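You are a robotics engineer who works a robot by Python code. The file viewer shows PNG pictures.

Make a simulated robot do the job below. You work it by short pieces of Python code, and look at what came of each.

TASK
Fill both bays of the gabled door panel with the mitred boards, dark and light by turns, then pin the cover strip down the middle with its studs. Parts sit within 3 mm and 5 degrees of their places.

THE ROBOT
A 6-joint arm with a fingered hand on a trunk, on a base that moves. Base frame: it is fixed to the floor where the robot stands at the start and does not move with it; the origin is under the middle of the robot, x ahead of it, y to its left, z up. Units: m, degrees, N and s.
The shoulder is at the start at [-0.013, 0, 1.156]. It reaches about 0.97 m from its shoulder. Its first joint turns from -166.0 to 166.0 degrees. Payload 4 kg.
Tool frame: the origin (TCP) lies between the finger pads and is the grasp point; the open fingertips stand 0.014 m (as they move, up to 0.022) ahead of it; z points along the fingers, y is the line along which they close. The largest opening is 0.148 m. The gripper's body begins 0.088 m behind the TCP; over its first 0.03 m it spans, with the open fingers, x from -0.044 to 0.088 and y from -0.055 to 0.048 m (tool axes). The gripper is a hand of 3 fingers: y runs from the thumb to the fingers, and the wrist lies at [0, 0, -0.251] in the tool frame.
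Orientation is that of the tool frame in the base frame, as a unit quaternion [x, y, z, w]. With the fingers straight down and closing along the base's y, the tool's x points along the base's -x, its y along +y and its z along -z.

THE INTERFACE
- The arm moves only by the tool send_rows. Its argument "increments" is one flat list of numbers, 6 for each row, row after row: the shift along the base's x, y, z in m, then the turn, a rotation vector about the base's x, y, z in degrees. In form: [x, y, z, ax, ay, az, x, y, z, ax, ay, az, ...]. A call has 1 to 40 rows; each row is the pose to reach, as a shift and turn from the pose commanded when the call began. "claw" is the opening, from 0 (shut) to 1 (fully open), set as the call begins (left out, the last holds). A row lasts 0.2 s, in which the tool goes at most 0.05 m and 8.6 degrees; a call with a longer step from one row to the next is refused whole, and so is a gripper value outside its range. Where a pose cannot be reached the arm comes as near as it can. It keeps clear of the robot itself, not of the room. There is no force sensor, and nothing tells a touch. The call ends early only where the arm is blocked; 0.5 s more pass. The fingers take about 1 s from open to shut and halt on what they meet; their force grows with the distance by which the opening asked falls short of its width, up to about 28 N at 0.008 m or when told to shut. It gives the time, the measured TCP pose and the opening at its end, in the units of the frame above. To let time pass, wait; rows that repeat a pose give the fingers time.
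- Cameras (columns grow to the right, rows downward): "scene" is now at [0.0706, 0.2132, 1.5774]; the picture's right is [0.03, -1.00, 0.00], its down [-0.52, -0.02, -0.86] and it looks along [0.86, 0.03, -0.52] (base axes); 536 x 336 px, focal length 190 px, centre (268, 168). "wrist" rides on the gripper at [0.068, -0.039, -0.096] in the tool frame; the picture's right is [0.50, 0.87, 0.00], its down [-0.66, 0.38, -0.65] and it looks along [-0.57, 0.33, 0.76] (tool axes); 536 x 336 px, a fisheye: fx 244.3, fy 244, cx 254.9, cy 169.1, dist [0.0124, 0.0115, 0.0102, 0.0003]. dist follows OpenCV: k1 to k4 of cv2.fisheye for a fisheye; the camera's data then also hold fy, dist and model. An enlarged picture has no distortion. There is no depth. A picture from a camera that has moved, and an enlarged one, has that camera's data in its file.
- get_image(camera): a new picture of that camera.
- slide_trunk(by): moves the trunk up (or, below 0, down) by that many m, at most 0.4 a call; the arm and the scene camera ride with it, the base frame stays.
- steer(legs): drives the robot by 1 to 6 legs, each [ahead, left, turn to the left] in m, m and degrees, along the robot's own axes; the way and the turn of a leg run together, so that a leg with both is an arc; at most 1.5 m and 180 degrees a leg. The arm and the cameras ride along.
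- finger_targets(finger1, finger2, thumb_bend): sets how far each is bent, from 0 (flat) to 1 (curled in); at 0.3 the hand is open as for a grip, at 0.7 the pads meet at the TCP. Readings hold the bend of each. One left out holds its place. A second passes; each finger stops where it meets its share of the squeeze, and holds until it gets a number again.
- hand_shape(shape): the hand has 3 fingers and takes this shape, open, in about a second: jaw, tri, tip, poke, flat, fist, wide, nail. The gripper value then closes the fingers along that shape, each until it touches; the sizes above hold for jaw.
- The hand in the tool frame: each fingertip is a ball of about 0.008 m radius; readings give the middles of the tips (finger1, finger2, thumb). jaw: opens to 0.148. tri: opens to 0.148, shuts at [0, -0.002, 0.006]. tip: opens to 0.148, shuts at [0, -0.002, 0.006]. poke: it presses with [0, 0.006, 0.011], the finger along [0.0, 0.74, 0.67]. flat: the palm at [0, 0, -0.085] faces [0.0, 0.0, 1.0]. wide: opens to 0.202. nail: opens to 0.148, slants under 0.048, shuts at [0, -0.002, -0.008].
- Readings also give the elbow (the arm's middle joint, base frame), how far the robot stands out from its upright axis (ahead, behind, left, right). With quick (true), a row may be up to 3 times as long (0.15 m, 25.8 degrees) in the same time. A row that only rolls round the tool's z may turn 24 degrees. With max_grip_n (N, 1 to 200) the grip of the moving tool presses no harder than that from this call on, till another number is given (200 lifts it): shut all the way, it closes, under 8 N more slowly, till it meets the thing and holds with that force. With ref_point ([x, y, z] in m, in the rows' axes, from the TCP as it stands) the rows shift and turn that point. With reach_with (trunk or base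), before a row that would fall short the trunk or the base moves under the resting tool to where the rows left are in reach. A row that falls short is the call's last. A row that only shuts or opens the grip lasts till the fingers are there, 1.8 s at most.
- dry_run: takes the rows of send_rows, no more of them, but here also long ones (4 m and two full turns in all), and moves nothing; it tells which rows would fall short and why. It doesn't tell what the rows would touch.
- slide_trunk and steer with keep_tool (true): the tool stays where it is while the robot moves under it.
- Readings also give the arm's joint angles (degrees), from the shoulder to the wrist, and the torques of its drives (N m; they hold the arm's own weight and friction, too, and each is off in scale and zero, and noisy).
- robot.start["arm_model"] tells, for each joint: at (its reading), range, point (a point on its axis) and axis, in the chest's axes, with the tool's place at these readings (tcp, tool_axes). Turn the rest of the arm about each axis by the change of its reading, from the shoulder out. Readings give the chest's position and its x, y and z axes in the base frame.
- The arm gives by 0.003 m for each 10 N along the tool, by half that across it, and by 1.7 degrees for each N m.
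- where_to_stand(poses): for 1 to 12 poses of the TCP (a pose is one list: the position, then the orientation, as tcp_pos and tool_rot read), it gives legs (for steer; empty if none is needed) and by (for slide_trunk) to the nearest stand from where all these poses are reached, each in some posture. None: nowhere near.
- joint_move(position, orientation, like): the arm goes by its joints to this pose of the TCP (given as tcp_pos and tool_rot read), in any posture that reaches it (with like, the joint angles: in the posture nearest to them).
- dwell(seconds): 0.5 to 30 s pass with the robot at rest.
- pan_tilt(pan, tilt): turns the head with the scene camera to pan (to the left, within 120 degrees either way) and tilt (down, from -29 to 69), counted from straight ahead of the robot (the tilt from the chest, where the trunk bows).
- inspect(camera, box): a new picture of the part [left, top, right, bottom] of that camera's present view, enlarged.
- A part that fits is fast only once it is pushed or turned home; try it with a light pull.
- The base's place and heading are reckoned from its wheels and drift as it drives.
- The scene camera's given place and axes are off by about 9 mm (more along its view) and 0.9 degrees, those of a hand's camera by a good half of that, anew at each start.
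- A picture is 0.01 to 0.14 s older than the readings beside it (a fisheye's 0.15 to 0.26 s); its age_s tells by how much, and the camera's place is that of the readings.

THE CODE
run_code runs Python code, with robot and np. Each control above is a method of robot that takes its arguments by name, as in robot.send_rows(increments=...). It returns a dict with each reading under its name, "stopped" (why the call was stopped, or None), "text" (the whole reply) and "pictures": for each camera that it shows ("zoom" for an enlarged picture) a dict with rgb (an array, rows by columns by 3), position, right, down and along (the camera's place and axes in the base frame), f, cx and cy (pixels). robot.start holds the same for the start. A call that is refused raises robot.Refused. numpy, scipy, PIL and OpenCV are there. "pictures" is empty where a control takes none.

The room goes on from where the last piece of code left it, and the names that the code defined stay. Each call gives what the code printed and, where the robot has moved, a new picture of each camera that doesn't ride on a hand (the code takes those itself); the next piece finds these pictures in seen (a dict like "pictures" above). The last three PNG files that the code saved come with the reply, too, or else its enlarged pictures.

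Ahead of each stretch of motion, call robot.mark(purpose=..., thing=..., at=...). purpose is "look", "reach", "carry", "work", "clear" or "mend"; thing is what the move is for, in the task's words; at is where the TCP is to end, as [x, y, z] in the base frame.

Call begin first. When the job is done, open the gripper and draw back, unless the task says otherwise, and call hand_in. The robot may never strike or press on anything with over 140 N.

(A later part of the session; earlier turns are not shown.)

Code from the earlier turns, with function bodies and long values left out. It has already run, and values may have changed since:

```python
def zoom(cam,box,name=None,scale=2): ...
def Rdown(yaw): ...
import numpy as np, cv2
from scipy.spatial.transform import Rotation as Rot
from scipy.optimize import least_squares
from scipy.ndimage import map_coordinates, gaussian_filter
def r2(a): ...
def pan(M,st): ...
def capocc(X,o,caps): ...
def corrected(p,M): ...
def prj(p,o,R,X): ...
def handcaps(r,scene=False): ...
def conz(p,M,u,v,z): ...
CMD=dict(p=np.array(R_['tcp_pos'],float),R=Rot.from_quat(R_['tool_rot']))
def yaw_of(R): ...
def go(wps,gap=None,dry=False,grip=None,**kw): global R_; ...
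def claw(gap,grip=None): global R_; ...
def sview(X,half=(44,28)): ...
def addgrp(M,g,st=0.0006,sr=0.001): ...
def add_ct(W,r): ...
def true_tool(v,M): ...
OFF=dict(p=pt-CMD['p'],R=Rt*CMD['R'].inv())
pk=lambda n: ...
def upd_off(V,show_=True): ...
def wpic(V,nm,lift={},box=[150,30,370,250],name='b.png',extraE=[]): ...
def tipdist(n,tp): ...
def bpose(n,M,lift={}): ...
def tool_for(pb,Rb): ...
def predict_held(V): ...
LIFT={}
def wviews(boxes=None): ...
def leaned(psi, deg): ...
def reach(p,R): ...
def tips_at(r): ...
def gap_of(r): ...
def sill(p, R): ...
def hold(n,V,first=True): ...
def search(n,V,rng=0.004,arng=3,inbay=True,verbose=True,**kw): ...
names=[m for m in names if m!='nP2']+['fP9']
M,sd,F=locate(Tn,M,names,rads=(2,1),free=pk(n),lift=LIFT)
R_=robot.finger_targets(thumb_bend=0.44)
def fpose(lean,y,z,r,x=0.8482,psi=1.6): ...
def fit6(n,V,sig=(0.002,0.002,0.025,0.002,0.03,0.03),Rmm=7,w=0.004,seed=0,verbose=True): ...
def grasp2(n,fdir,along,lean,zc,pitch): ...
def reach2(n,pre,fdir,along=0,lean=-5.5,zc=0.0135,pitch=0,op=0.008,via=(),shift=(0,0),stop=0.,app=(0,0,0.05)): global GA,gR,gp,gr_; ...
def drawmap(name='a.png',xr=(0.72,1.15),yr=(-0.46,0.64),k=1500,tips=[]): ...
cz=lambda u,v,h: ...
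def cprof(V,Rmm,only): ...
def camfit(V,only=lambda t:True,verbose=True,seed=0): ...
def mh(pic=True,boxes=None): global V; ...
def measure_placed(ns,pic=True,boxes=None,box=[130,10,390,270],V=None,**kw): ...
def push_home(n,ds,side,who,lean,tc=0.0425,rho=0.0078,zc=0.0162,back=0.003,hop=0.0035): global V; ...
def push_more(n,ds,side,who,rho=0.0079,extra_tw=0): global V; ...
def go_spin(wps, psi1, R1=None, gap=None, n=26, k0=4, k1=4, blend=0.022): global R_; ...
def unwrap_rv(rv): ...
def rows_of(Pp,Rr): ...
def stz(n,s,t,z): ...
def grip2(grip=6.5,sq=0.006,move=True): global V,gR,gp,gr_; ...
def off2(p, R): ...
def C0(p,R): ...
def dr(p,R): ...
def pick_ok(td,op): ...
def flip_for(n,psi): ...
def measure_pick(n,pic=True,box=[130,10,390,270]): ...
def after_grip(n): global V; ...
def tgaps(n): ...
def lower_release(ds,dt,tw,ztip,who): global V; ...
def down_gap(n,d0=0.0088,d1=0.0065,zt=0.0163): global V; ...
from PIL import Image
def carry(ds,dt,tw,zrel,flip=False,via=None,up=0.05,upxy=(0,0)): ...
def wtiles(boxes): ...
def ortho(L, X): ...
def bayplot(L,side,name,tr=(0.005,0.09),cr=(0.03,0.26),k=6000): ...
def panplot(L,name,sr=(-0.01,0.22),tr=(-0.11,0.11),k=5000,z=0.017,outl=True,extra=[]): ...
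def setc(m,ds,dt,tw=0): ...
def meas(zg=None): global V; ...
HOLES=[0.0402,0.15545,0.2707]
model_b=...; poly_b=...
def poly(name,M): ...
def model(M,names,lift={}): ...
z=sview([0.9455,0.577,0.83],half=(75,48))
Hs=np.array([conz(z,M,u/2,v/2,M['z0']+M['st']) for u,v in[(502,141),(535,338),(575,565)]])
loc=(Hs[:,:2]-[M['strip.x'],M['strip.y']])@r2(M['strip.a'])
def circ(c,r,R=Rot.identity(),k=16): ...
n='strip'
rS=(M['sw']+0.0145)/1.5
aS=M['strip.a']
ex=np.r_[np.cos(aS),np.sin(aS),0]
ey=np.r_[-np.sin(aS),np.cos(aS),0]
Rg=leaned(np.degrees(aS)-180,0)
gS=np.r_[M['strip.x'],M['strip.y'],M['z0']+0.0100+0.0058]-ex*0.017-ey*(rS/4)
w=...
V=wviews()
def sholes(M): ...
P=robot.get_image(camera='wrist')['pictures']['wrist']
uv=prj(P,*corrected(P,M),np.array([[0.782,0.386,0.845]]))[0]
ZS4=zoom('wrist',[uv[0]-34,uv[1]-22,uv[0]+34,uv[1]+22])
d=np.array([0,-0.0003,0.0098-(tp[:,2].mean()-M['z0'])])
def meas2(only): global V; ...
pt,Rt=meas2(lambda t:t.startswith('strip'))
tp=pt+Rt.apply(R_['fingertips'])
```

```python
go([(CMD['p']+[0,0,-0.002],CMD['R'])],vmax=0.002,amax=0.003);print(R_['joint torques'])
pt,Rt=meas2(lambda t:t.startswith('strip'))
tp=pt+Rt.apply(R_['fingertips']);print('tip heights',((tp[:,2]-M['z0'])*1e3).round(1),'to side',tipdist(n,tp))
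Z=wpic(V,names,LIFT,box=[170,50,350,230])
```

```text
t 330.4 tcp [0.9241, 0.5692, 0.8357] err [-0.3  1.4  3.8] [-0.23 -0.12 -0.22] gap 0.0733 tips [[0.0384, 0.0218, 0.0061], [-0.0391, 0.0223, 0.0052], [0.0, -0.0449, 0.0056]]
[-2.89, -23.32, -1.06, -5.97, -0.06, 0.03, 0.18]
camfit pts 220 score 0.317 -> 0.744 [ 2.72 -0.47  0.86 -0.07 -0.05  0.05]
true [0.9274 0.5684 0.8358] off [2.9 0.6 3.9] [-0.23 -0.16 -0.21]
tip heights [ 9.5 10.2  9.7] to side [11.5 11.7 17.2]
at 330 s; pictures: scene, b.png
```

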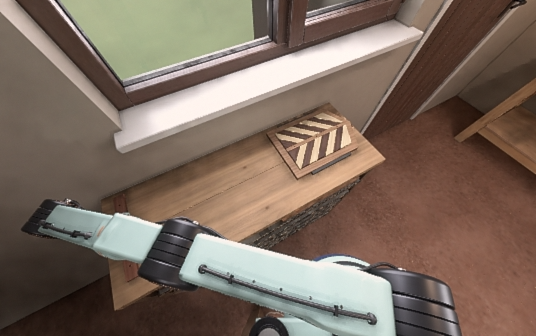

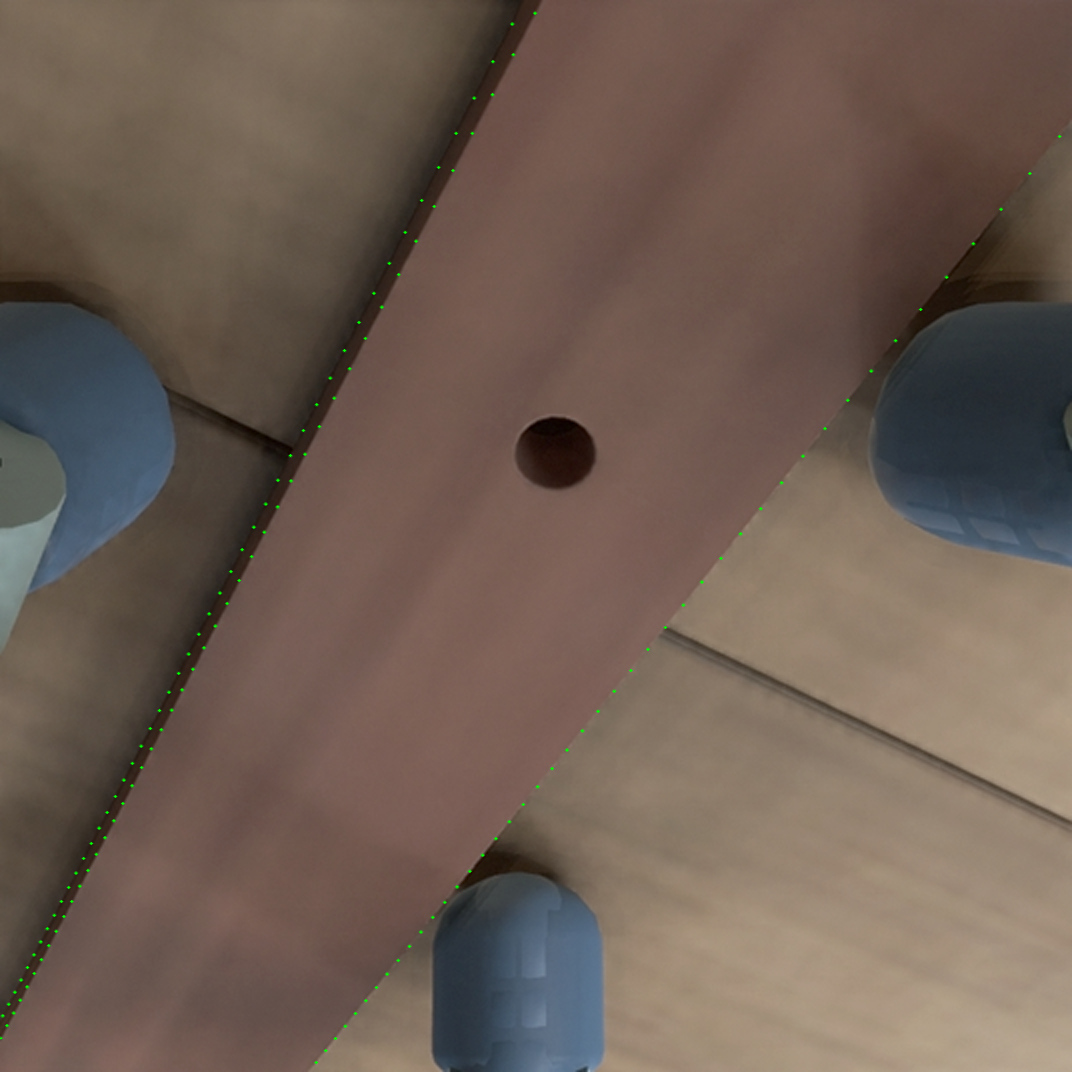

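```python
claw(gap_of(rS-0.007),grip=8);print(R_['joint torques'])
def after_grip2(n,sig=(0.002,0.002,0.02,0.0015,0.008,0.025)):
    global V
    V=wviews();add_ct(V[0],R_);g=V[0]['grp'];addgrp(M,g)
    pt,Rt=true_tool(V[0],M);d=CMD['p']+OFF['p']-pt
    for i in range(3):M[g+'.t%d'%i]+=d[i]
    fit6(n,V,sig=sig,w=0.008)
    pt,Rt=upd_off(V);tp=pt+Rt.apply(R_['fingertips']);td=tipdist(n,tp);pb,Rb=bpose(n,M);print('tips in part',(Rb.inv().apply(tp-pb)*1e3).round(1).tolist(),'z',round(M[n+'.z']*1e3,1))
    hold(n,V);wpic(V,names,LIFT,box=[110,0,400,290],extraE=sum([circ(c,0.0033) for c in sholes(M)],[]),name='a.png')
after_grip2('strip')
```

```text
t 331.5 tcp [0.924, 0.5697, 0.8353] err [-0.4  1.9  3.4] [ 0.11  0.23 -0.22] gap 0.0502 tips [[0.024, 0.0156, 0.0033], [-0.0232, 0.0153, 0.0037], [0.001, -0.0333, 0.0059]]
[-1.56, -23.42, -1.43, -5.9, -0.25, -0.04, 0.15]
fit6 strip pts 280 score 0.421 -> 0.768 [-0.48  0.53 -0.19  0.72 -0.14  0.67]
fit6 strip pts 272 score 0.774 -> 0.774 [0. 0. 0. 0. 0. 0.]
true [0.9274 0.5684 0.8358] off [2.9 0.6 3.9] [ 0.11  0.09 -0.18]
tips in part [[6.2, -24.7, 11.7], [-41.0, -24.4, 11.2], [-16.8, 24.2, 8.6]] z 0.7
in hand [17.8 -9.2 14.7] [5.6000e-01 4.0000e-02 1.7999e+02]
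at 331 s; pictures: scene, a.png
```

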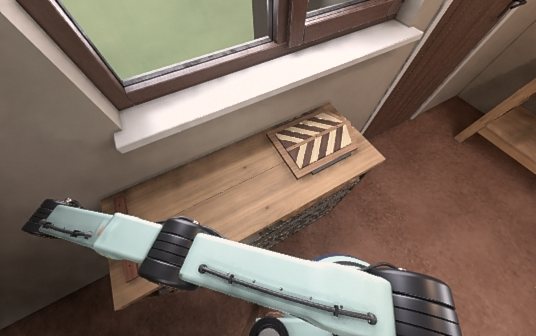

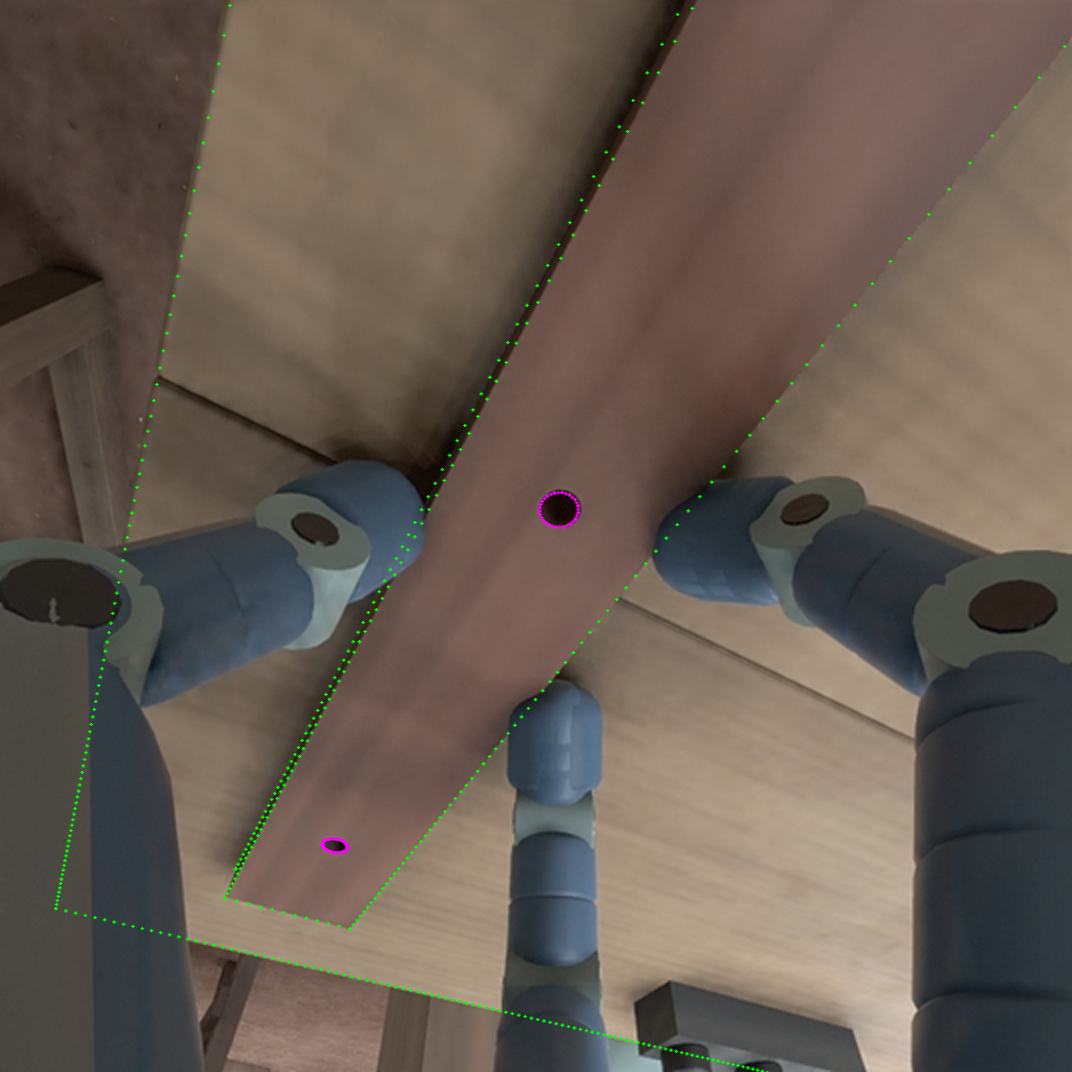

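```python
robot.mark(purpose="carry",thing="cover strip",at=[0.967,-0.265,0.865])
go([(CMD['p']+[0,0,0.014],CMD['R'])],vmax=0.006,amax=0.004);print(R_['joint torques'])
OFF['p']=np.array([0.0032,0.0006,0.0020])
V=wviews();add_ct(V[0],R_);g=V[0]['grp'];addgrp(M,g);pt,Rt=true_tool(V[0],M);d=CMD['p']+OFF['p']-pt
for i in range(3):M[g+'.t%d'%i]+=d[i]
predict_held(V);fit6(n,V,sig=(0.002,0.002,0.02,0.003,0.02,0.04),w=0.004)
pt,Rt=true_tool(V[0],M);tp=pt+Rt.apply(R_['fingertips']);pb,Rb=bpose(n,M);print('tips in part',(Rb.inv().apply(tp-pb)*1e3).round(1).tolist(),'z',round(M[n+'.z']*1e3,1))
hold(n,V,False);Z=wpic(V,names,LIFT,box=[110,0,400,290],extraE=sum([circ(c,0.0033) for c in sholes(M)],[]),name='a.png')
```

```text
t 332.6 tcp [0.9242, 0.5692, 0.8463] err [-0.2  1.4  0.4] [-0.23  0.23 -0.22] gap 0.0471 tips [[0.0209, 0.0165, 0.0041], [-0.0205, 0.0155, 0.004], [-0.0005, -0.0321, 0.0051]]
[-2.96, -25.83, -1.02, -7.81, -0.18, 0.07, 0.13]
fit6 strip pts 258 score 0.247 -> 0.69 [-1.87 -0.1   0.37 -4.22 -0.08  9.3 ]
fit6 strip pts 272 score 0.523 -> 0.709 [ 1.96  0.32  0.    0.8   0.   -0.11]
tips in part [[2.9, -23.2, 18.2], [-38.5, -21.9, 18.1], [-18.2, 24.7, 9.0]] z 9.3
in hand [17.9 -9.4 18.1] [ 9.7400e+00 -7.0000e-02 -1.7963e+02]
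at 333 s; pictures: scene, a.png
```

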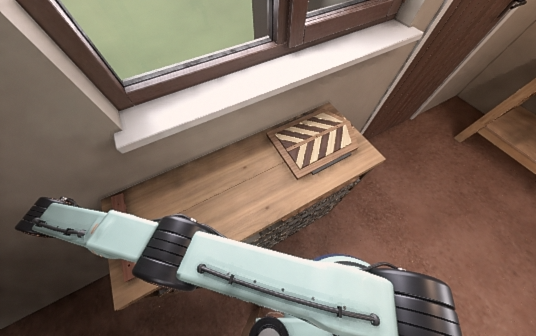

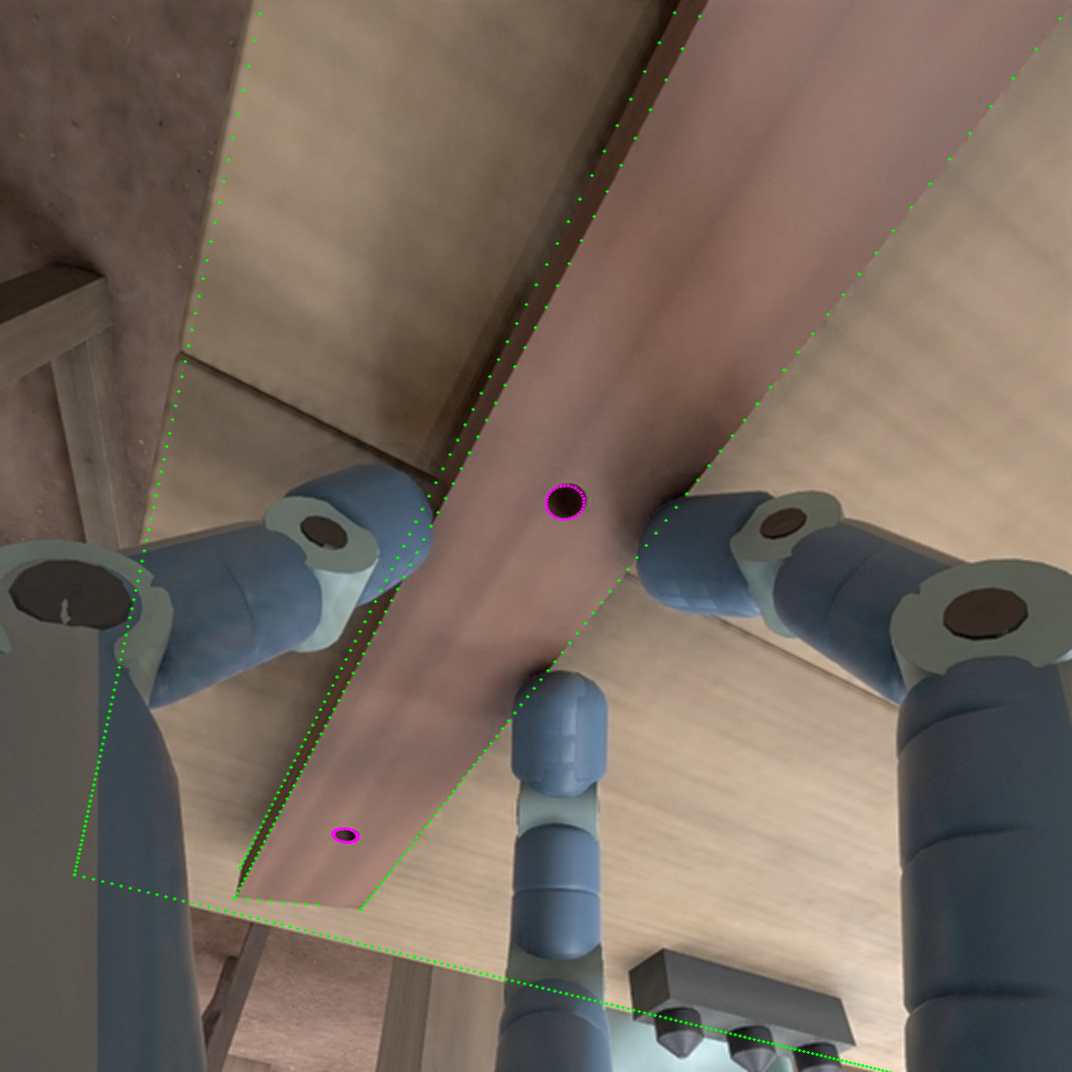

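```python
robot.mark(purpose="mend",thing="cover strip",at=list(map(float,gS+[0.008,0,0])))
go([(CMD['p']+[0,0,-0.007],CMD['R'])],vmax=0.004,amax=0.004);print(R_['joint torques'])
claw(gap_of(0.044))
for k_ in('.z','.gx','.gy'):M['strip'+k_]=0.
V=wviews();add_ct(V[0],R_);g=V[0]['grp'];addgrp(M,g);pt,Rt=true_tool(V[0],M);d=CMD['p']+OFF['p']-pt
for i in range(3):M[g+'.t%d'%i]+=d[i]
search(n,V,rng=0.004,arng=2.1,inbay=False);camfit(V,lambda t:t.startswith('strip'));pt,Rt=upd_off(V)
tp=pt+Rt.apply(R_['fingertips']);print('tip heights',((tp[:,2]-M['z0'])*1e3).round(1),'to side',tipdist(n,tp),M['strip.x'],M['strip.y'],np.degrees(M['strip.a']))
Z=wpic(V,names,LIFT,box=[110,0,400,290],extraE=sum([circ(c,0.0033) for c in sholes(M)],[]),name='a.png')
```

```text
t 333.4 tcp [0.925, 0.5683, 0.8402] err [0.6 0.5 1.3] [-0.12  0.23 -0.22] gap 0.0467 tips [[0.0209, 0.0165, 0.0041], [-0.0205, 0.0155, 0.004], [-0.0005, -0.0321, 0.0051]]
[-2.53, -25.94, -1.21, -7.39, -0.16, 0.0, 0.12]
t 334.7 tcp [0.9251, 0.5684, 0.8403] err [0.7 0.6 1.4] [-0.12  0.11 -0.22] gap 0.0722 tips [[0.0368, 0.0223, 0.0066], [-0.0383, 0.022, 0.0064], [0.0007, -0.0438, 0.0056]]
search strip score 0.6 bg 0.15 [-4.  -1.2  0. ]
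camfit pts 218 score 0.606 -> 0.702 [-0.39  1.38  1.46 -0.03 -0.07 -0.04]
true [0.9244 0.5685 0.8421] off [-0.1  0.7  3.2] [-0.1   0.09 -0.18]
tip heights [15.1 15.4 16.1] to side [11.5 10.5 16.8] 0.9408091399466467 0.5767663547045022 1.2078322279777454
at 335 s; pictures: scene, a.png
```

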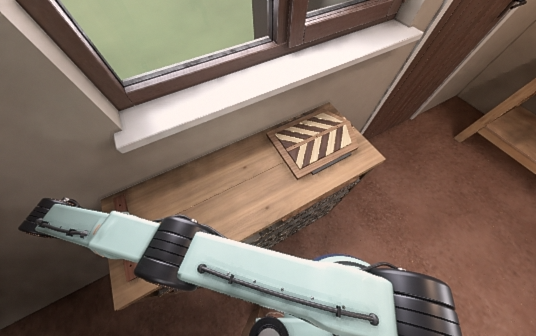

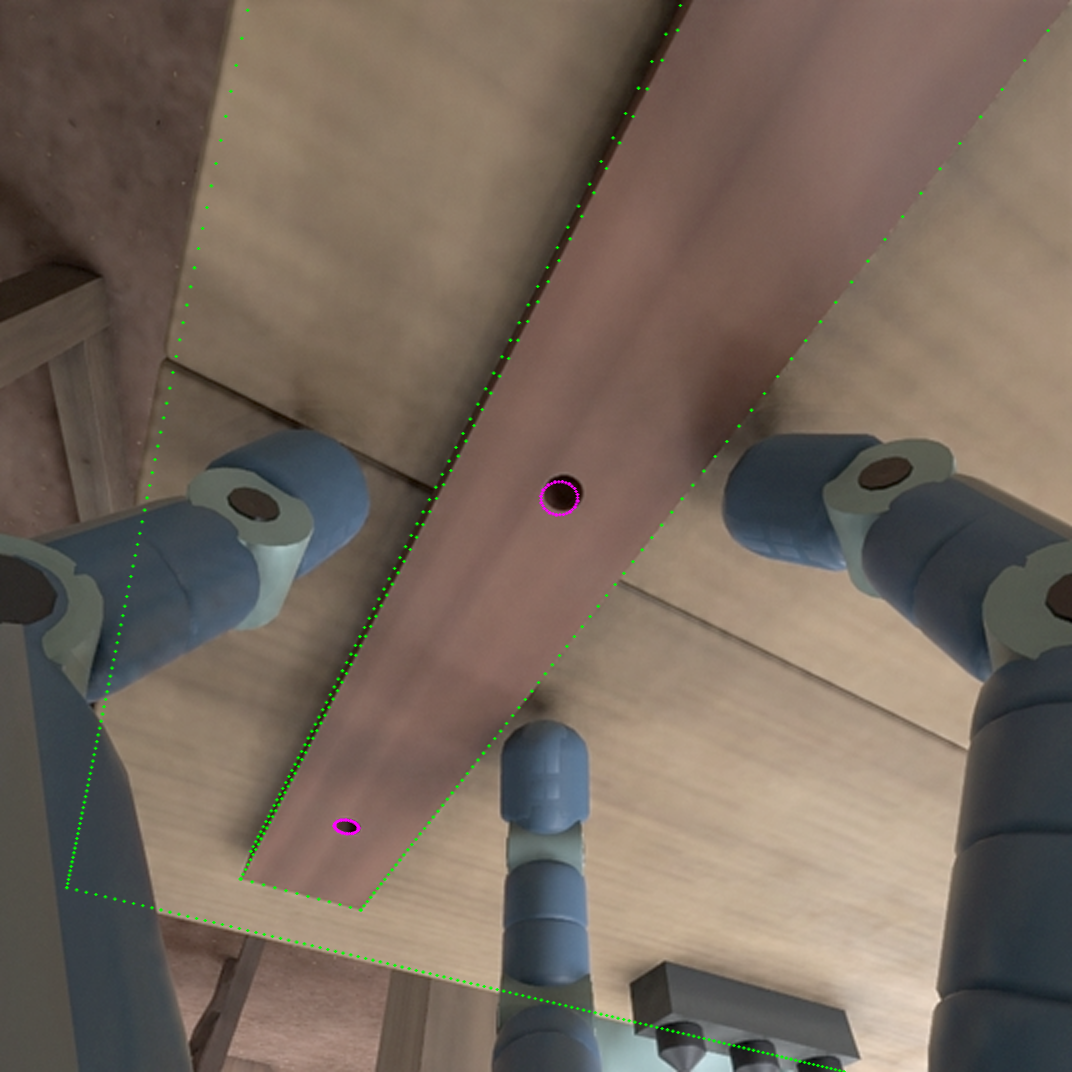

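```python
M['strip.x']+=0.0037;M[V[0]['grp']+'.t0']+=0.0037;OFF['p'][0]+=0.0037
Rg2=leaned(np.degrees(M['strip.a'])-180,-2.3)
p2=CMD['p']+[0.007,0.0,0];p2[2]=0.8328
go([(np.r_[p2[:2],CMD['p'][2]-0.002],Rg2),(p2,Rg2)],vmax=0.005,amax=0.004,blend=0.001);print(R_['joint torques'])
go([(p2-[0,0,0.0019],Rg2)],gap=gap_of(rS-0.0055),grip=5,vmax=0.0004,amax=0.001);print(R_['joint torques'])
claw(gap_of(rS-0.0055),grip=5);print(R_['joint torques'])
OFF['p'][2]=0.0045
after_grip2('strip')
```

```text
t 336.0 tcp [0.9308, 0.5691, 0.8353] err [-0.6  1.3  2.5] [-0.12  0.09 -0.06] gap 0.0719 tips [[0.0368, 0.0223, 0.0066], [-0.0383, 0.022, 0.0064], [0.0007, -0.0438, 0.0056]]
[-2.12, -23.03, -1.03, -6.56, 0.03, 0.01, 0.15]
t 337.7 tcp [0.9325, 0.5676, 0.8343] err [ 1.1 -0.2  3.4] [-0.12  0.09  0.05] gap 0.0507 tips [[0.027, 0.016, 0.0057], [-0.0263, 0.0167, 0.0052], [-0.0001, -0.0347, 0.0048]]
[-2.78, -20.84, -1.2, -4.27, -0.11, 0.2, 0.18]
t 338.0 tcp [0.9325, 0.5676, 0.8343] err [ 1.1 -0.2  3.4] [-0.12 -0.03  0.05] gap 0.0508 tips [[0.027, 0.016, 0.0057], [-0.0263, 0.0167, 0.0052], [-0.0001, -0.0347, 0.0048]]
[-2.09, -20.73, -1.23, -4.65, -0.05, 0.16, 0.12]
fit6 strip pts 263 score 0.165 -> 0.748 [-0.21  0.6  -0.42 -2.83  0.06 -3.76]
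fit6 strip pts 254 score 0.72 -> 0.741 [-1.36  0.1  -0.01  0.35 -0.11 -0.05]
true [0.9351 0.5685 0.8354] off [3.6 0.7 4.5] [-0.2  -0.12  0.01]
tips in part [[19.1, -25.1, 9.7], [-34.2, -26.3, 9.9], [-8.4, 25.0, 15.7]] z -2.5
in hand [ 8.  -8.1 17.9] [ -5.9    0.2  179.55]
at 338 s; pictures: scene, a.png
```

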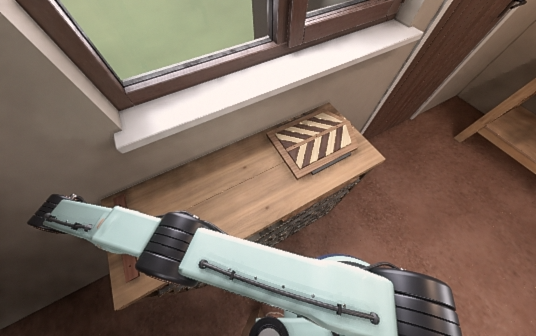

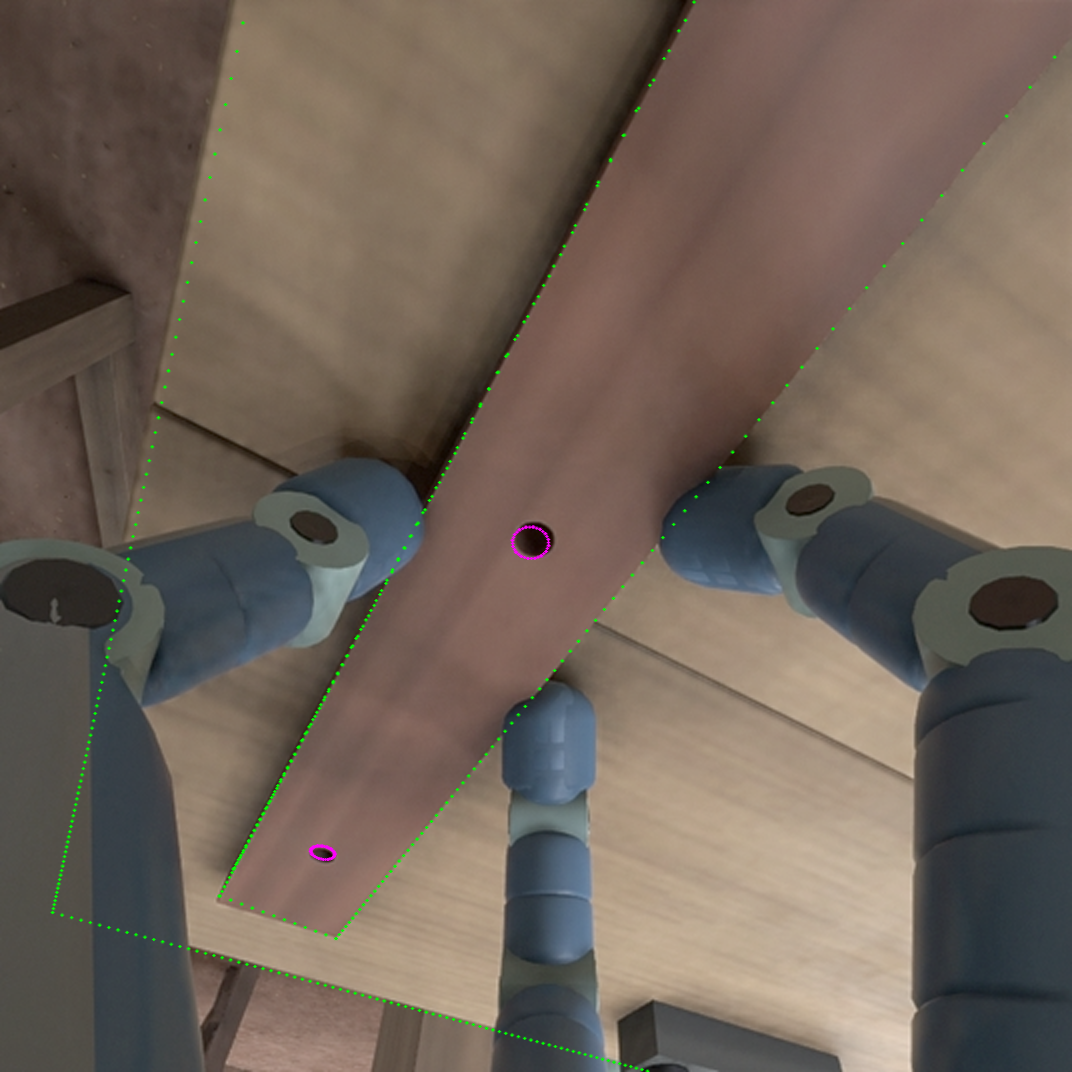

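```python
def wzoom_at(X,half=14,grp=None):
    P=robot.get_image(camera='wrist')['pictures']['wrist'];P['cam']='wrist';P['grp']=grp or V[0]['grp']
    out=[]
    for x in np.atleast_2d(X):
        u,v=prj(P,*corrected(P,M),x)[0];l=int(np.clip(u-half,0,536-2*half));t=int(np.clip(v-half,0,336-2*half))
        z=zoom('wrist',[l,t,l+2*half,t+2*half]);z.update(cam='wrist',grp=P['grp']);out.append(z)
    return out
def hole_rim(z,c,R,r0=0.0033,span=0.0018,k=48):
    # rim of a dark hole near c in the plane with normal R z: returns centre (3D), radius, residual
    o,Rc=corrected(z,M);L=gaussian_filter(np.log(z['rgb'].astype(float).mean(2)+10),2.0);c=np.array(c,float)
    for it in range(4):
        a=np.linspace(0,2*np.pi,k,endpoint=False);rr=np.arange(max(r0-span,0.0004),r0+span,0.00003);D=np.c_[np.cos(a),np.sin(a),0*a]
        X=c+R.apply((D[:,None]*rr[None,:,None]).reshape(-1,3));uv=prj(z,o,Rc,X);pr=map_coordinates(L,[uv[:,1]-.5,uv[:,0]-.5],order=1,mode='nearest').reshape(k,-1)
        g=np.gradient(pr,axis=1);j=g.argmax(1);Q=D[:,:2]*rr[j][:,None]
        s=least_squares(lambda x:(np.linalg.norm(Q-x[:2],axis=1)-x[2])*1e3,[0,0,r0],loss='cauchy',f_scale=0.08,x_scale=1e-3)
        c=c+R.apply([s.x[0],s.x[1],0]);r0=s.x[2];span=max(span*0.6,0.0007)
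    return c,r0,np.median(abs(s.fun))
def edge_pts(z,A,B,nrm,span=0.002,k=25,f0=0.1,f1=0.9):
    # strongest step across the line A-B, searched along nrm; returns pixel points
    o,Rc=corrected(z,M);Ls=[gaussian_filter(np.log(z['rgb'][...,c].astype(float)+15),1.0) for c in range(3)];H,W_=Ls[0].shape
    u=np.linspace(f0,f1,k);offs=np.arange(-span,span,0.00004);X=(A+(B-A)*u[:,None])[:,None]+nrm*offs[None,:,None];uv=prj(z,o,Rc,X.reshape(-1,3))
    g=sum(np.gradient(map_coordinates(L,[uv[:,1]-.5,uv[:,0]-.5],order=1,mode='nearest').reshape(k,-1),axis=1)**2 for L in Ls);g=gaussian_filter(g,(1,2));j=g.argmax(1)
    uv=uv.reshape(k,-1,2)[np.arange(k),j];ok=(uv[:,0]>3)&(uv[:,0]<W_-3)&(uv[:,1]>3)&(uv[:,1]<H-3);return uv[ok],offs[j][ok]
for k_,v_ in(('.z',0.0003),('.gx',0),('.gy',0)):M['strip'+k_]=v_
fit6(n,V,sig=(0.002,0.002,0.02,0.0005,0.003,0.008),w=0.02)
H_=sholes(M);ZH=wzoom_at(H_[:2],16);pb,Rb=bpose(n,M)
for z,c in zip(ZH,H_[:2]):
    cc,r,e=hole_rim(z,c,Rb);print((Rb.inv().apply(cc-pb)*1e3).round(2),round(r*1e3,2),round(e,3))
pt,Rt=true_tool(V[0],M);tp=pt+Rt.apply(R_['fingertips']);print('tips in part',(Rb.inv().apply(tp-pb)*1e3).round(1).tolist(),'z',round(M[n+'.z']*1e3,1))
hold(n,V)
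Z=wpic(V,names,LIFT,box=[110,0,400,290],extraE=sum([circ(c,0.0033) for c in sholes(M)],[]),name='a.png')
Z=wpic(V,names,LIFT,box=[170,190,260,280],extraE=sum([circ(c,0.0033) for c in sholes(M)],[]),name='b.png')
```

```text
fit6 strip pts 255 score 0.328 -> 0.66 [ 1.18  0.99 -0.   -0.72  0.02  0.3 ]
fit6 strip pts 247 score 0.661 -> 0.66 [-0.07 -0.01  0.   -0.02  0.01 -0.04]
[-1.1444e+02  3.0000e-02  9.4400e+00] 3.38 0.046
[1.02 0.04 9.44] 3.49 0.039
tips in part [[18.0, -25.3, 9.4], [-35.3, -26.5, 9.8], [-9.5, 25.1, 11.9]] z -0.4
in hand [ 9.2 -9.2 15.9] [-1.8400e+00  6.0000e-02  1.7956e+02]
at 338 s; pictures: a.png, b.png
```

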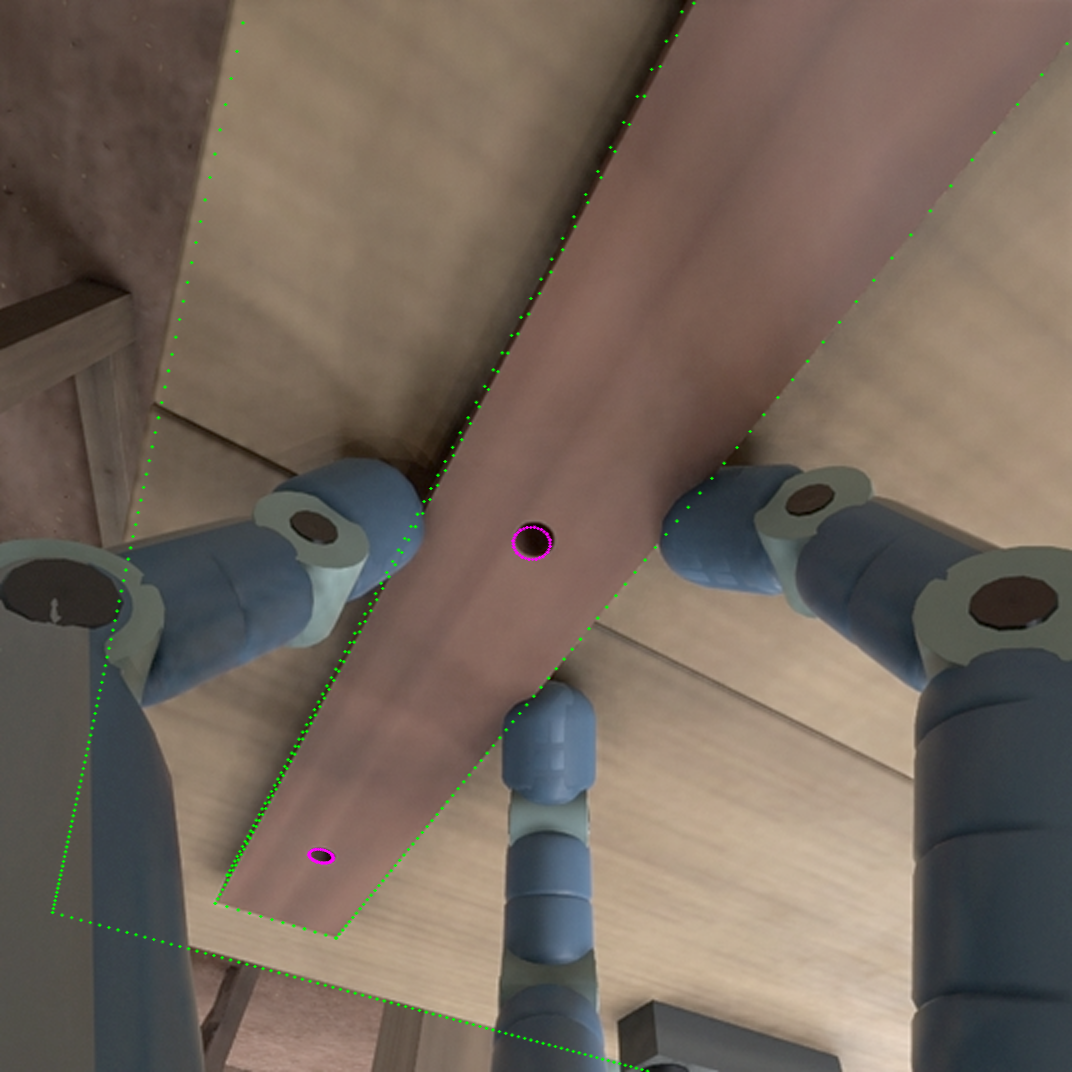

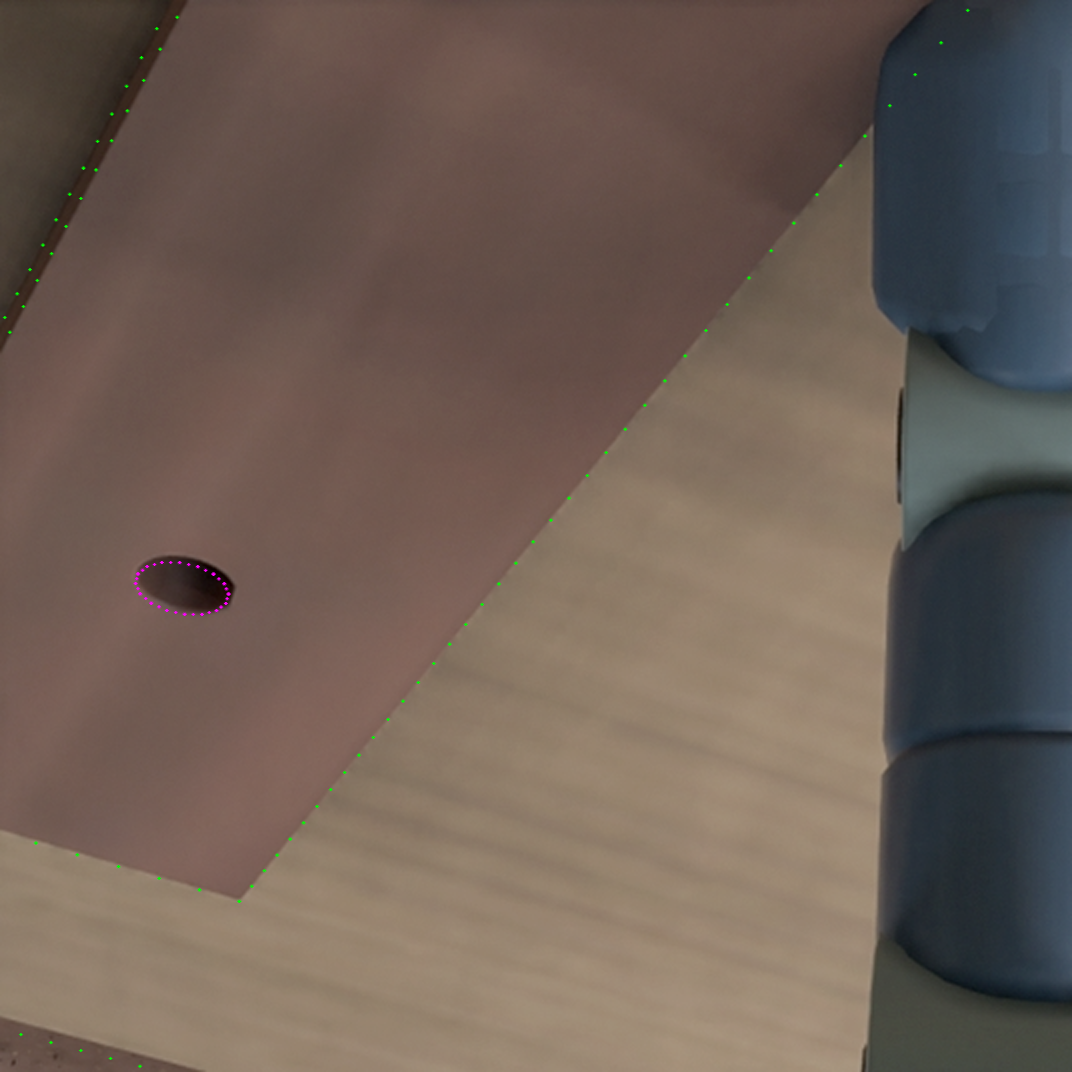

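```python
M['sl']=0.3161;M['strip.x']+=0.0009;hold(n,V)
robot.mark(purpose="carry",thing="cover strip",at=[0.967,-0.255,0.865])
go([(CMD['p']+[0,0,0.015],CMD['R'])],vmax=0.005,amax=0.003);print(R_['joint torques'])
OFF['p']=np.array([0.0036,0.0006,0.0025])
def strip_in_hand(sig=(0.002,0.002,0.02,0.002,0.02,0.03)):
    global V
    V=wviews();add_ct(V[0],R_);g=V[0]['grp'];addgrp(M,g);pt,Rt=true_tool(V[0],M);d=CMD['p']+OFF['p']-pt
    for i in range(3):M[g+'.t%d'%i]+=d[i]
    predict_held(V);fit6(n,V,sig=sig,w=0.006)
    pt,Rt=true_tool(V[0],M);tp=pt+Rt.apply(R_['fingertips']);pb,Rb=bpose(n,M);print('tips in part',(Rb.inv().apply(tp-pb)*1e3).round(1).tolist(),'z',round(M[n+'.z']*1e3,1))
    hold(n,V,False);Z=wpic(V,names,LIFT,box=[110,0,400,290],extraE=sum([circ(c,0.0034) for c in sholes(M)],[]),name='a.png')
strip_in_hand()
```

```text
in hand [10.1 -9.1 15.9] [-1.8400e+00  6.0000e-02  1.7956e+02]
t 339.4 tcp [0.9313, 0.5686, 0.8472] err [-0.1  0.8  1.3] [-0.12  0.09 -0.06] gap 0.0508 tips [[0.027, 0.016, 0.0057], [-0.0274, 0.0154, 0.0049], [-0.0001, -0.0347, 0.0048]]
[-2.74, -26.09, -1.67, -7.72, -0.08, 0.12, 0.1]
fit6 strip pts 266 score 0.375 -> 0.801 [-2.15 -0.61 -0.37 -2.62 -0.35 -4.17]
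fit6 strip pts 267 score 0.779 -> 0.792 [ 0.54  0.07  0.03  0.24  0.01 -0.14]
tips in part [[18.8, -25.5, 10.0], [-35.6, -25.7, 10.4], [-9.0, 24.4, 16.1]] z 10.1
in hand [ 8.5 -8.6 18.2] [ -6.15   0.42 179.19]
at 339 s; pictures: scene, a.png
```

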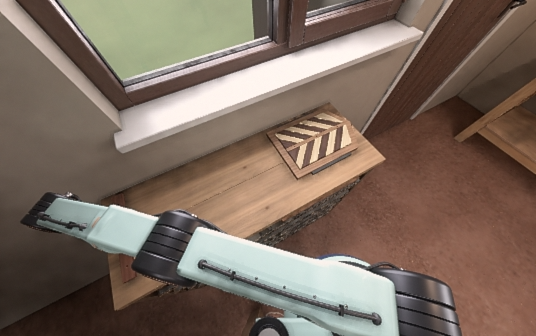

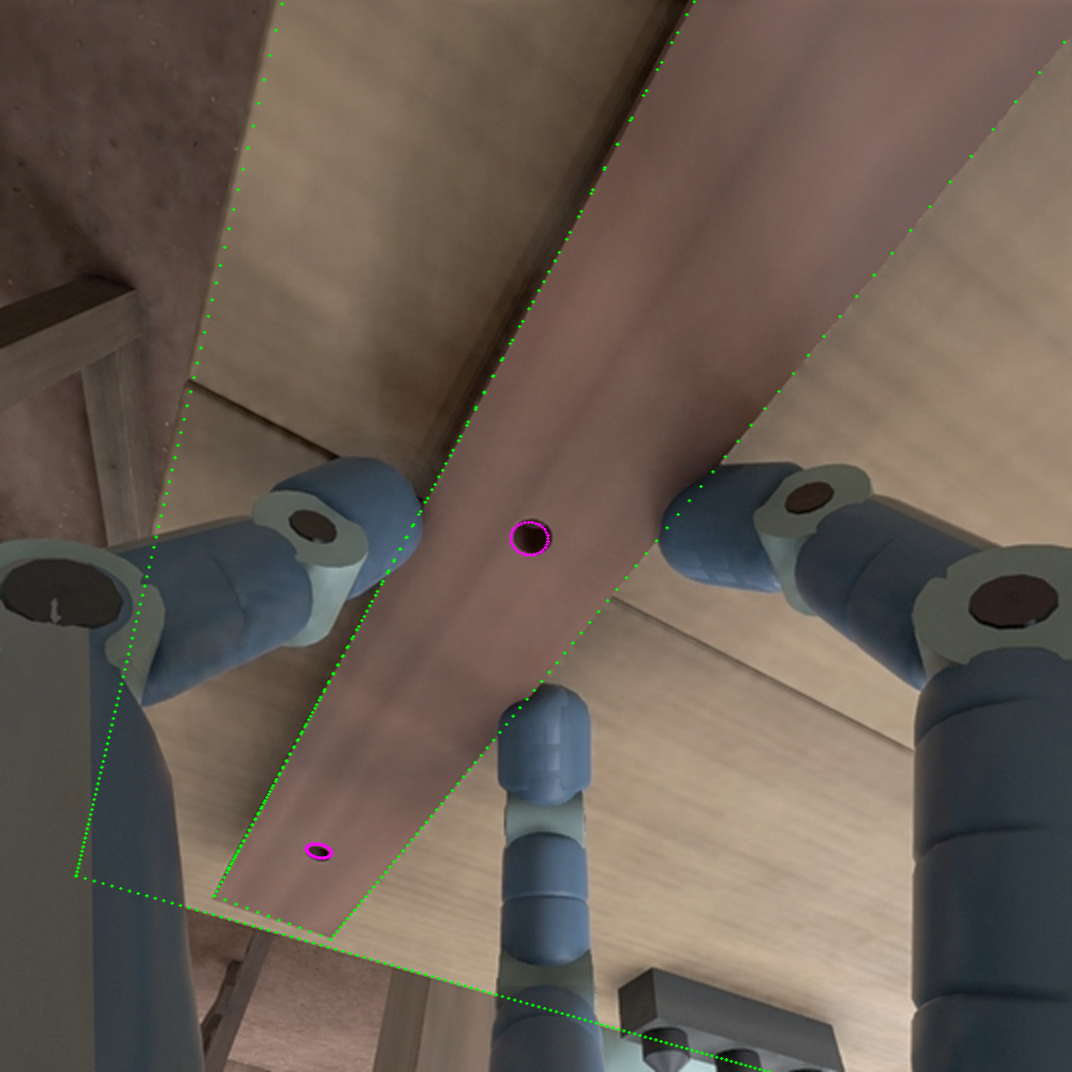

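```python
def pol_edge(z,A,B,nrm,pol,span=0.002,k=25):
    # step along nrm: pol=+1 brighter along nrm, 0 any
    o,Rc=corrected(z,M);Ls=[gaussian_filter(np.log(z['rgb'][...,c].astype(float)+15),0.8) for c in range(3)];H,W_=Ls[0].shape
    u=np.linspace(0,1,k);offs=np.arange(-span,span,0.00004);X0=A+(B-A)*u[:,None];X=X0[:,None]+nrm*offs[None,:,None];uv=prj(z,o,Rc,X.reshape(-1,3))
    P_=[map_coordinates(L,[uv[:,1]-.5,uv[:,0]-.5],order=1,mode='nearest').reshape(k,-1) for L in Ls];G=[np.gradient(p,axis=1) for p in P_]
    g=sum(x**2 for x in G) if pol==0 else pol*sum(G);g=gaussian_filter(g,(1,2));j=g.argmax(1);blue=((P_[2]-P_[0])>0.1).any(1)
    uv=uv.reshape(k,-1,2)[np.arange(k),j];ok=(uv[:,0]>8)&(uv[:,0]<W_-8)&(uv[:,1]>8)&(uv[:,1]<H-8)&~blue&~capocc(X0,o,[(a,b,r*0.9) for a,b,r in handcaps(R_)]);return uv[ok]
SK=pk('strip')+['strip.z','strip.gx','strip.gy']
def fit_strip(sig=(0.003,0.003,0.03,0.002,0.02,0.03),holes=(0,1),verbose=True,free=SK,ZH=None):
    x0=np.array([M[k_] for k_ in free]);sig=np.array([sig[SK.index(k_)] if k_ in SK else 0.01 for k_ in free])
    ZH=ZH or wzoom_at(sholes(M)[list(holes)],20)
    for it in range(2):
        pb,Rb=bpose('strip',M);hl,hw,st=M['sl']/2,M['sw']/2,M['st'];obs=[];pts=[]
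        for z,i in zip(ZH,holes):
            c,r,e=hole_rim(z,sholes(M)[i],Rb,r0=0.0034,span=0.003 if it==0 else 0.0015);pts.append((z,i,prj(z,*corrected(z,M),c)[0],r,e))
        for z in V:
            for A,B,nr,pol,k in(([-hl+0.004,-hw,st],[0.08,-hw,st],[0,1,0],0,70),([-hl+0.004,hw,st],[0.08,hw,st],[0,-1,0],1,70),([-hl,-hw+0.003,st],[-hl,hw-0.003,st],[1,0,0],0,20)):
                uv=pol_edge(z,pb+Rb.apply(A),pb+Rb.apply(B),Rb.apply(nr),pol,span=0.0018 if it==0 else 0.0008,k=k)
                if len(uv):obs.append((z,np.array(A),np.array(B),uv))
        def res(x):
            N=dict(M);N.update(zip(free,x));pb,Rb=bpose('strip',N);r=[]
            for z,A,B,uv in obs:
                o,Rc=corrected(z,N);nn=np.cross(pb+Rb.apply(A)-o,pb+Rb.apply(B)-o);nn/=np.linalg.norm(nn);d=np.c_[(uv-[z['cx'],z['cy']])/z['f'],np.ones(len(uv))]@Rc.T;d/=np.linalg.norm(d,axis=1)[:,None];r.append(d@nn/0.0012*(2 if A[0]==B[0] else 1))
            for z,i,uv,_,_ in pts: r.append(np.repeat((prj(z,*corrected(z,N),sholes(N)[i])[0]-uv)/z['f']/0.0008,15))
            return np.r_[np.concatenate(r),np.repeat((x-x0)/sig,4)]
        s=least_squares(res,[M[k_] for k_ in free],x_scale=sig*0.1,loss='cauchy');M.update(zip(free,s.x))
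    if verbose:print('fit_strip',((s.x-x0)*[57.3 if k_[-2:] in('.a','gx','gy') else 1e3 for k_ in free]).round(2),'med',np.median(abs(s.fun)).round(2),[(round(p[3]*1e3,2),round(p[4],2)) for p in pts])
    return ZH
M['strip.gy']+=np.radians(3.5);M['strip.z']+=0.002;M['strip.x']+=0.001;M['strip.y']+=0.0005
fit_strip();hold(n,V,False)
Z=wpic(V,names,LIFT,box=[110,0,400,290],extraE=sum([circ(c,0.0034) for c in sholes(M)],[]),name='a.png')
pt,Rt=true_tool(V[0],M);tp=pt+Rt.apply(R_['fingertips']);pb,Rb=bpose(n,M);print('tips in part',(Rb.inv().apply(tp-pb)*1e3).round(1).tolist())
HW=np.array([np.r_[pan(M,[h,0])[0],M['z0']+M['sh']] for h in HOLES]);aT=M['pa']+np.pi
ph,Rh=tool_for(HW[1],Rot.from_euler('z',aT));print(ph,yaw_of(Rh),sill(ph+[0.022,0.065,0.025],Rh))
```

```text
fit_strip [ 0.5   0.31 -0.05 -0.49 -0.01  0.07] med 0.22 [(np.float64(3.38), np.float64(0.07)), (np.float64(3.51), np.float64(0.04))]
in hand [10.  -9.4 16.7] [ -2.58   0.41 179.16]
tips in part [[17.3, -25.6, 10.0], [-37.1, -25.8, 10.4], [-10.5, 24.6, 13.0]]
[ 0.98557075 -0.25881536  0.86370958] -88.15513702304109 [0.07, 0.069]
at 339 s; pictures: a.png
```

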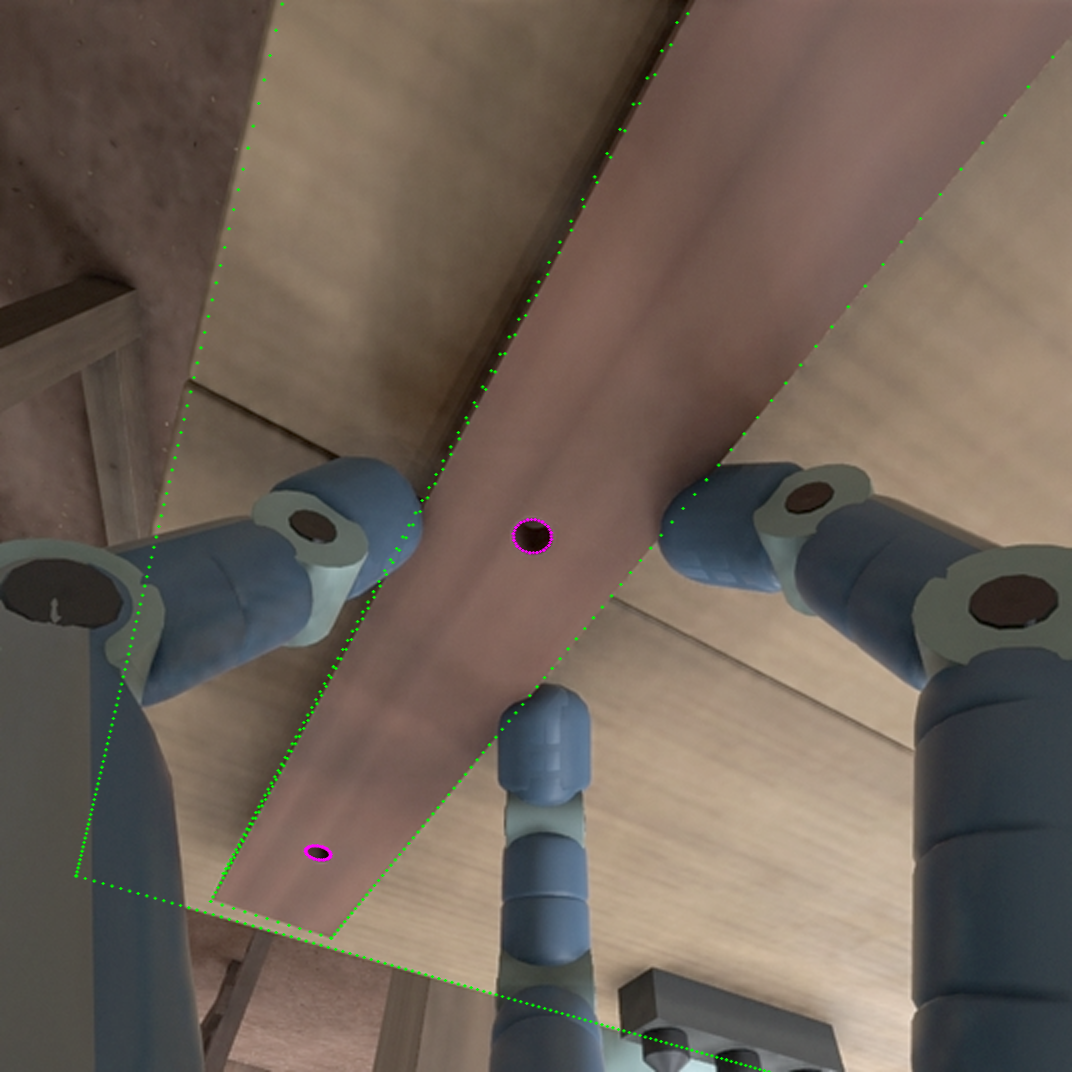

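```python
p0=CMD['p'].copy();R0=CMD['R'];hv=ph+[0.022,0.065,0.022]
w=[(p0+[-0.003,-0.006,0.045],R0),(np.array([0.935,0.40,0.895]),leaned(-150,-2.3)),(np.array([0.975,0.10,0.893]),leaned(-100,-2.5)),C0(hv,Rh)]
go(w,vmax=0.034,amax=0.008,blend=0.03)
def mstrip(pic=True,boxes=None,box=[110,0,400,290],**kw):
    global V
    V=wviews(boxes);add_ct(V[0],R_);addgrp(M,V[0]['grp'],0.0008,0.0012);predict_held(V)
    camfit(V,lambda t:not t.startswith('strip'));predict_held(V);fit_strip(**kw)
    pt,Rt=upd_off(V);hold('strip',V,False);sstat();tp=pt+Rt.apply(R_['fingertips']);print('tips over stile',((tp[:,2]-M['z0']-M['sh'])*1e3).round(1))
    if pic: wpic(V,names,LIFT,box=box,extraE=sum([circ(c,0.0034) for c in sholes(M)]+[circ(c,0.00315) for c in HW],[]))
def sstat():
    H_=sholes(M)[::-1];d=(H_-HW)[:,:2]@r2(M['pa']);print('holes off (s,t) mm: foot',(d[0]*1e3).round(2),'mid',(d[1]*1e3).round(2),'gable',(d[2]*1e3).round(2),'| underside over stile',((H_[:,2]-M['st']-HW[:,2])*1e3).round(1),'roll',round(np.degrees(M['strip.gx']),2));return d
mstrip(box=[70,0,400,300])
```

```text
t 345.3 tcp [1.0049, -0.1937, 0.8849] err [-2.2  0.9  0.8] [ 0.   -0.23 -0.21] gap 0.0437 tips [[0.0257, 0.0149, 0.0057], [-0.0257, 0.015, 0.0059], [0.0003, -0.0296, 0.0052]]
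camfit pts 780 score 0.464 -> 0.786 [ 0.7   1.41  0.61  0.15 -0.   -0.11]
fit_strip [ 0.42 -1.23  0.17 -2.97 -6.71 -1.37] med 0.43 [(np.float64(2.94), np.float64(0.29)), (np.float64(3.63), np.float64(0.24))]
true [ 1.0076 -0.1922  0.8859] off [0.6 2.4 1.8] [ 0.19 -0.26 -0.31]
in hand [ 8.7 -8.9 19.7] [  4.15   1.68 179.34]
holes off (s,t) mm: foot [-65.27  25.  ] mid [-65.3   24.82] gable [-65.32  24.64] | underside over stile [17.  19.1 21.3] roll -6.45
tips over stile [32.4 31.6 34.4]
at 345 s; pictures: scene, b.png
```

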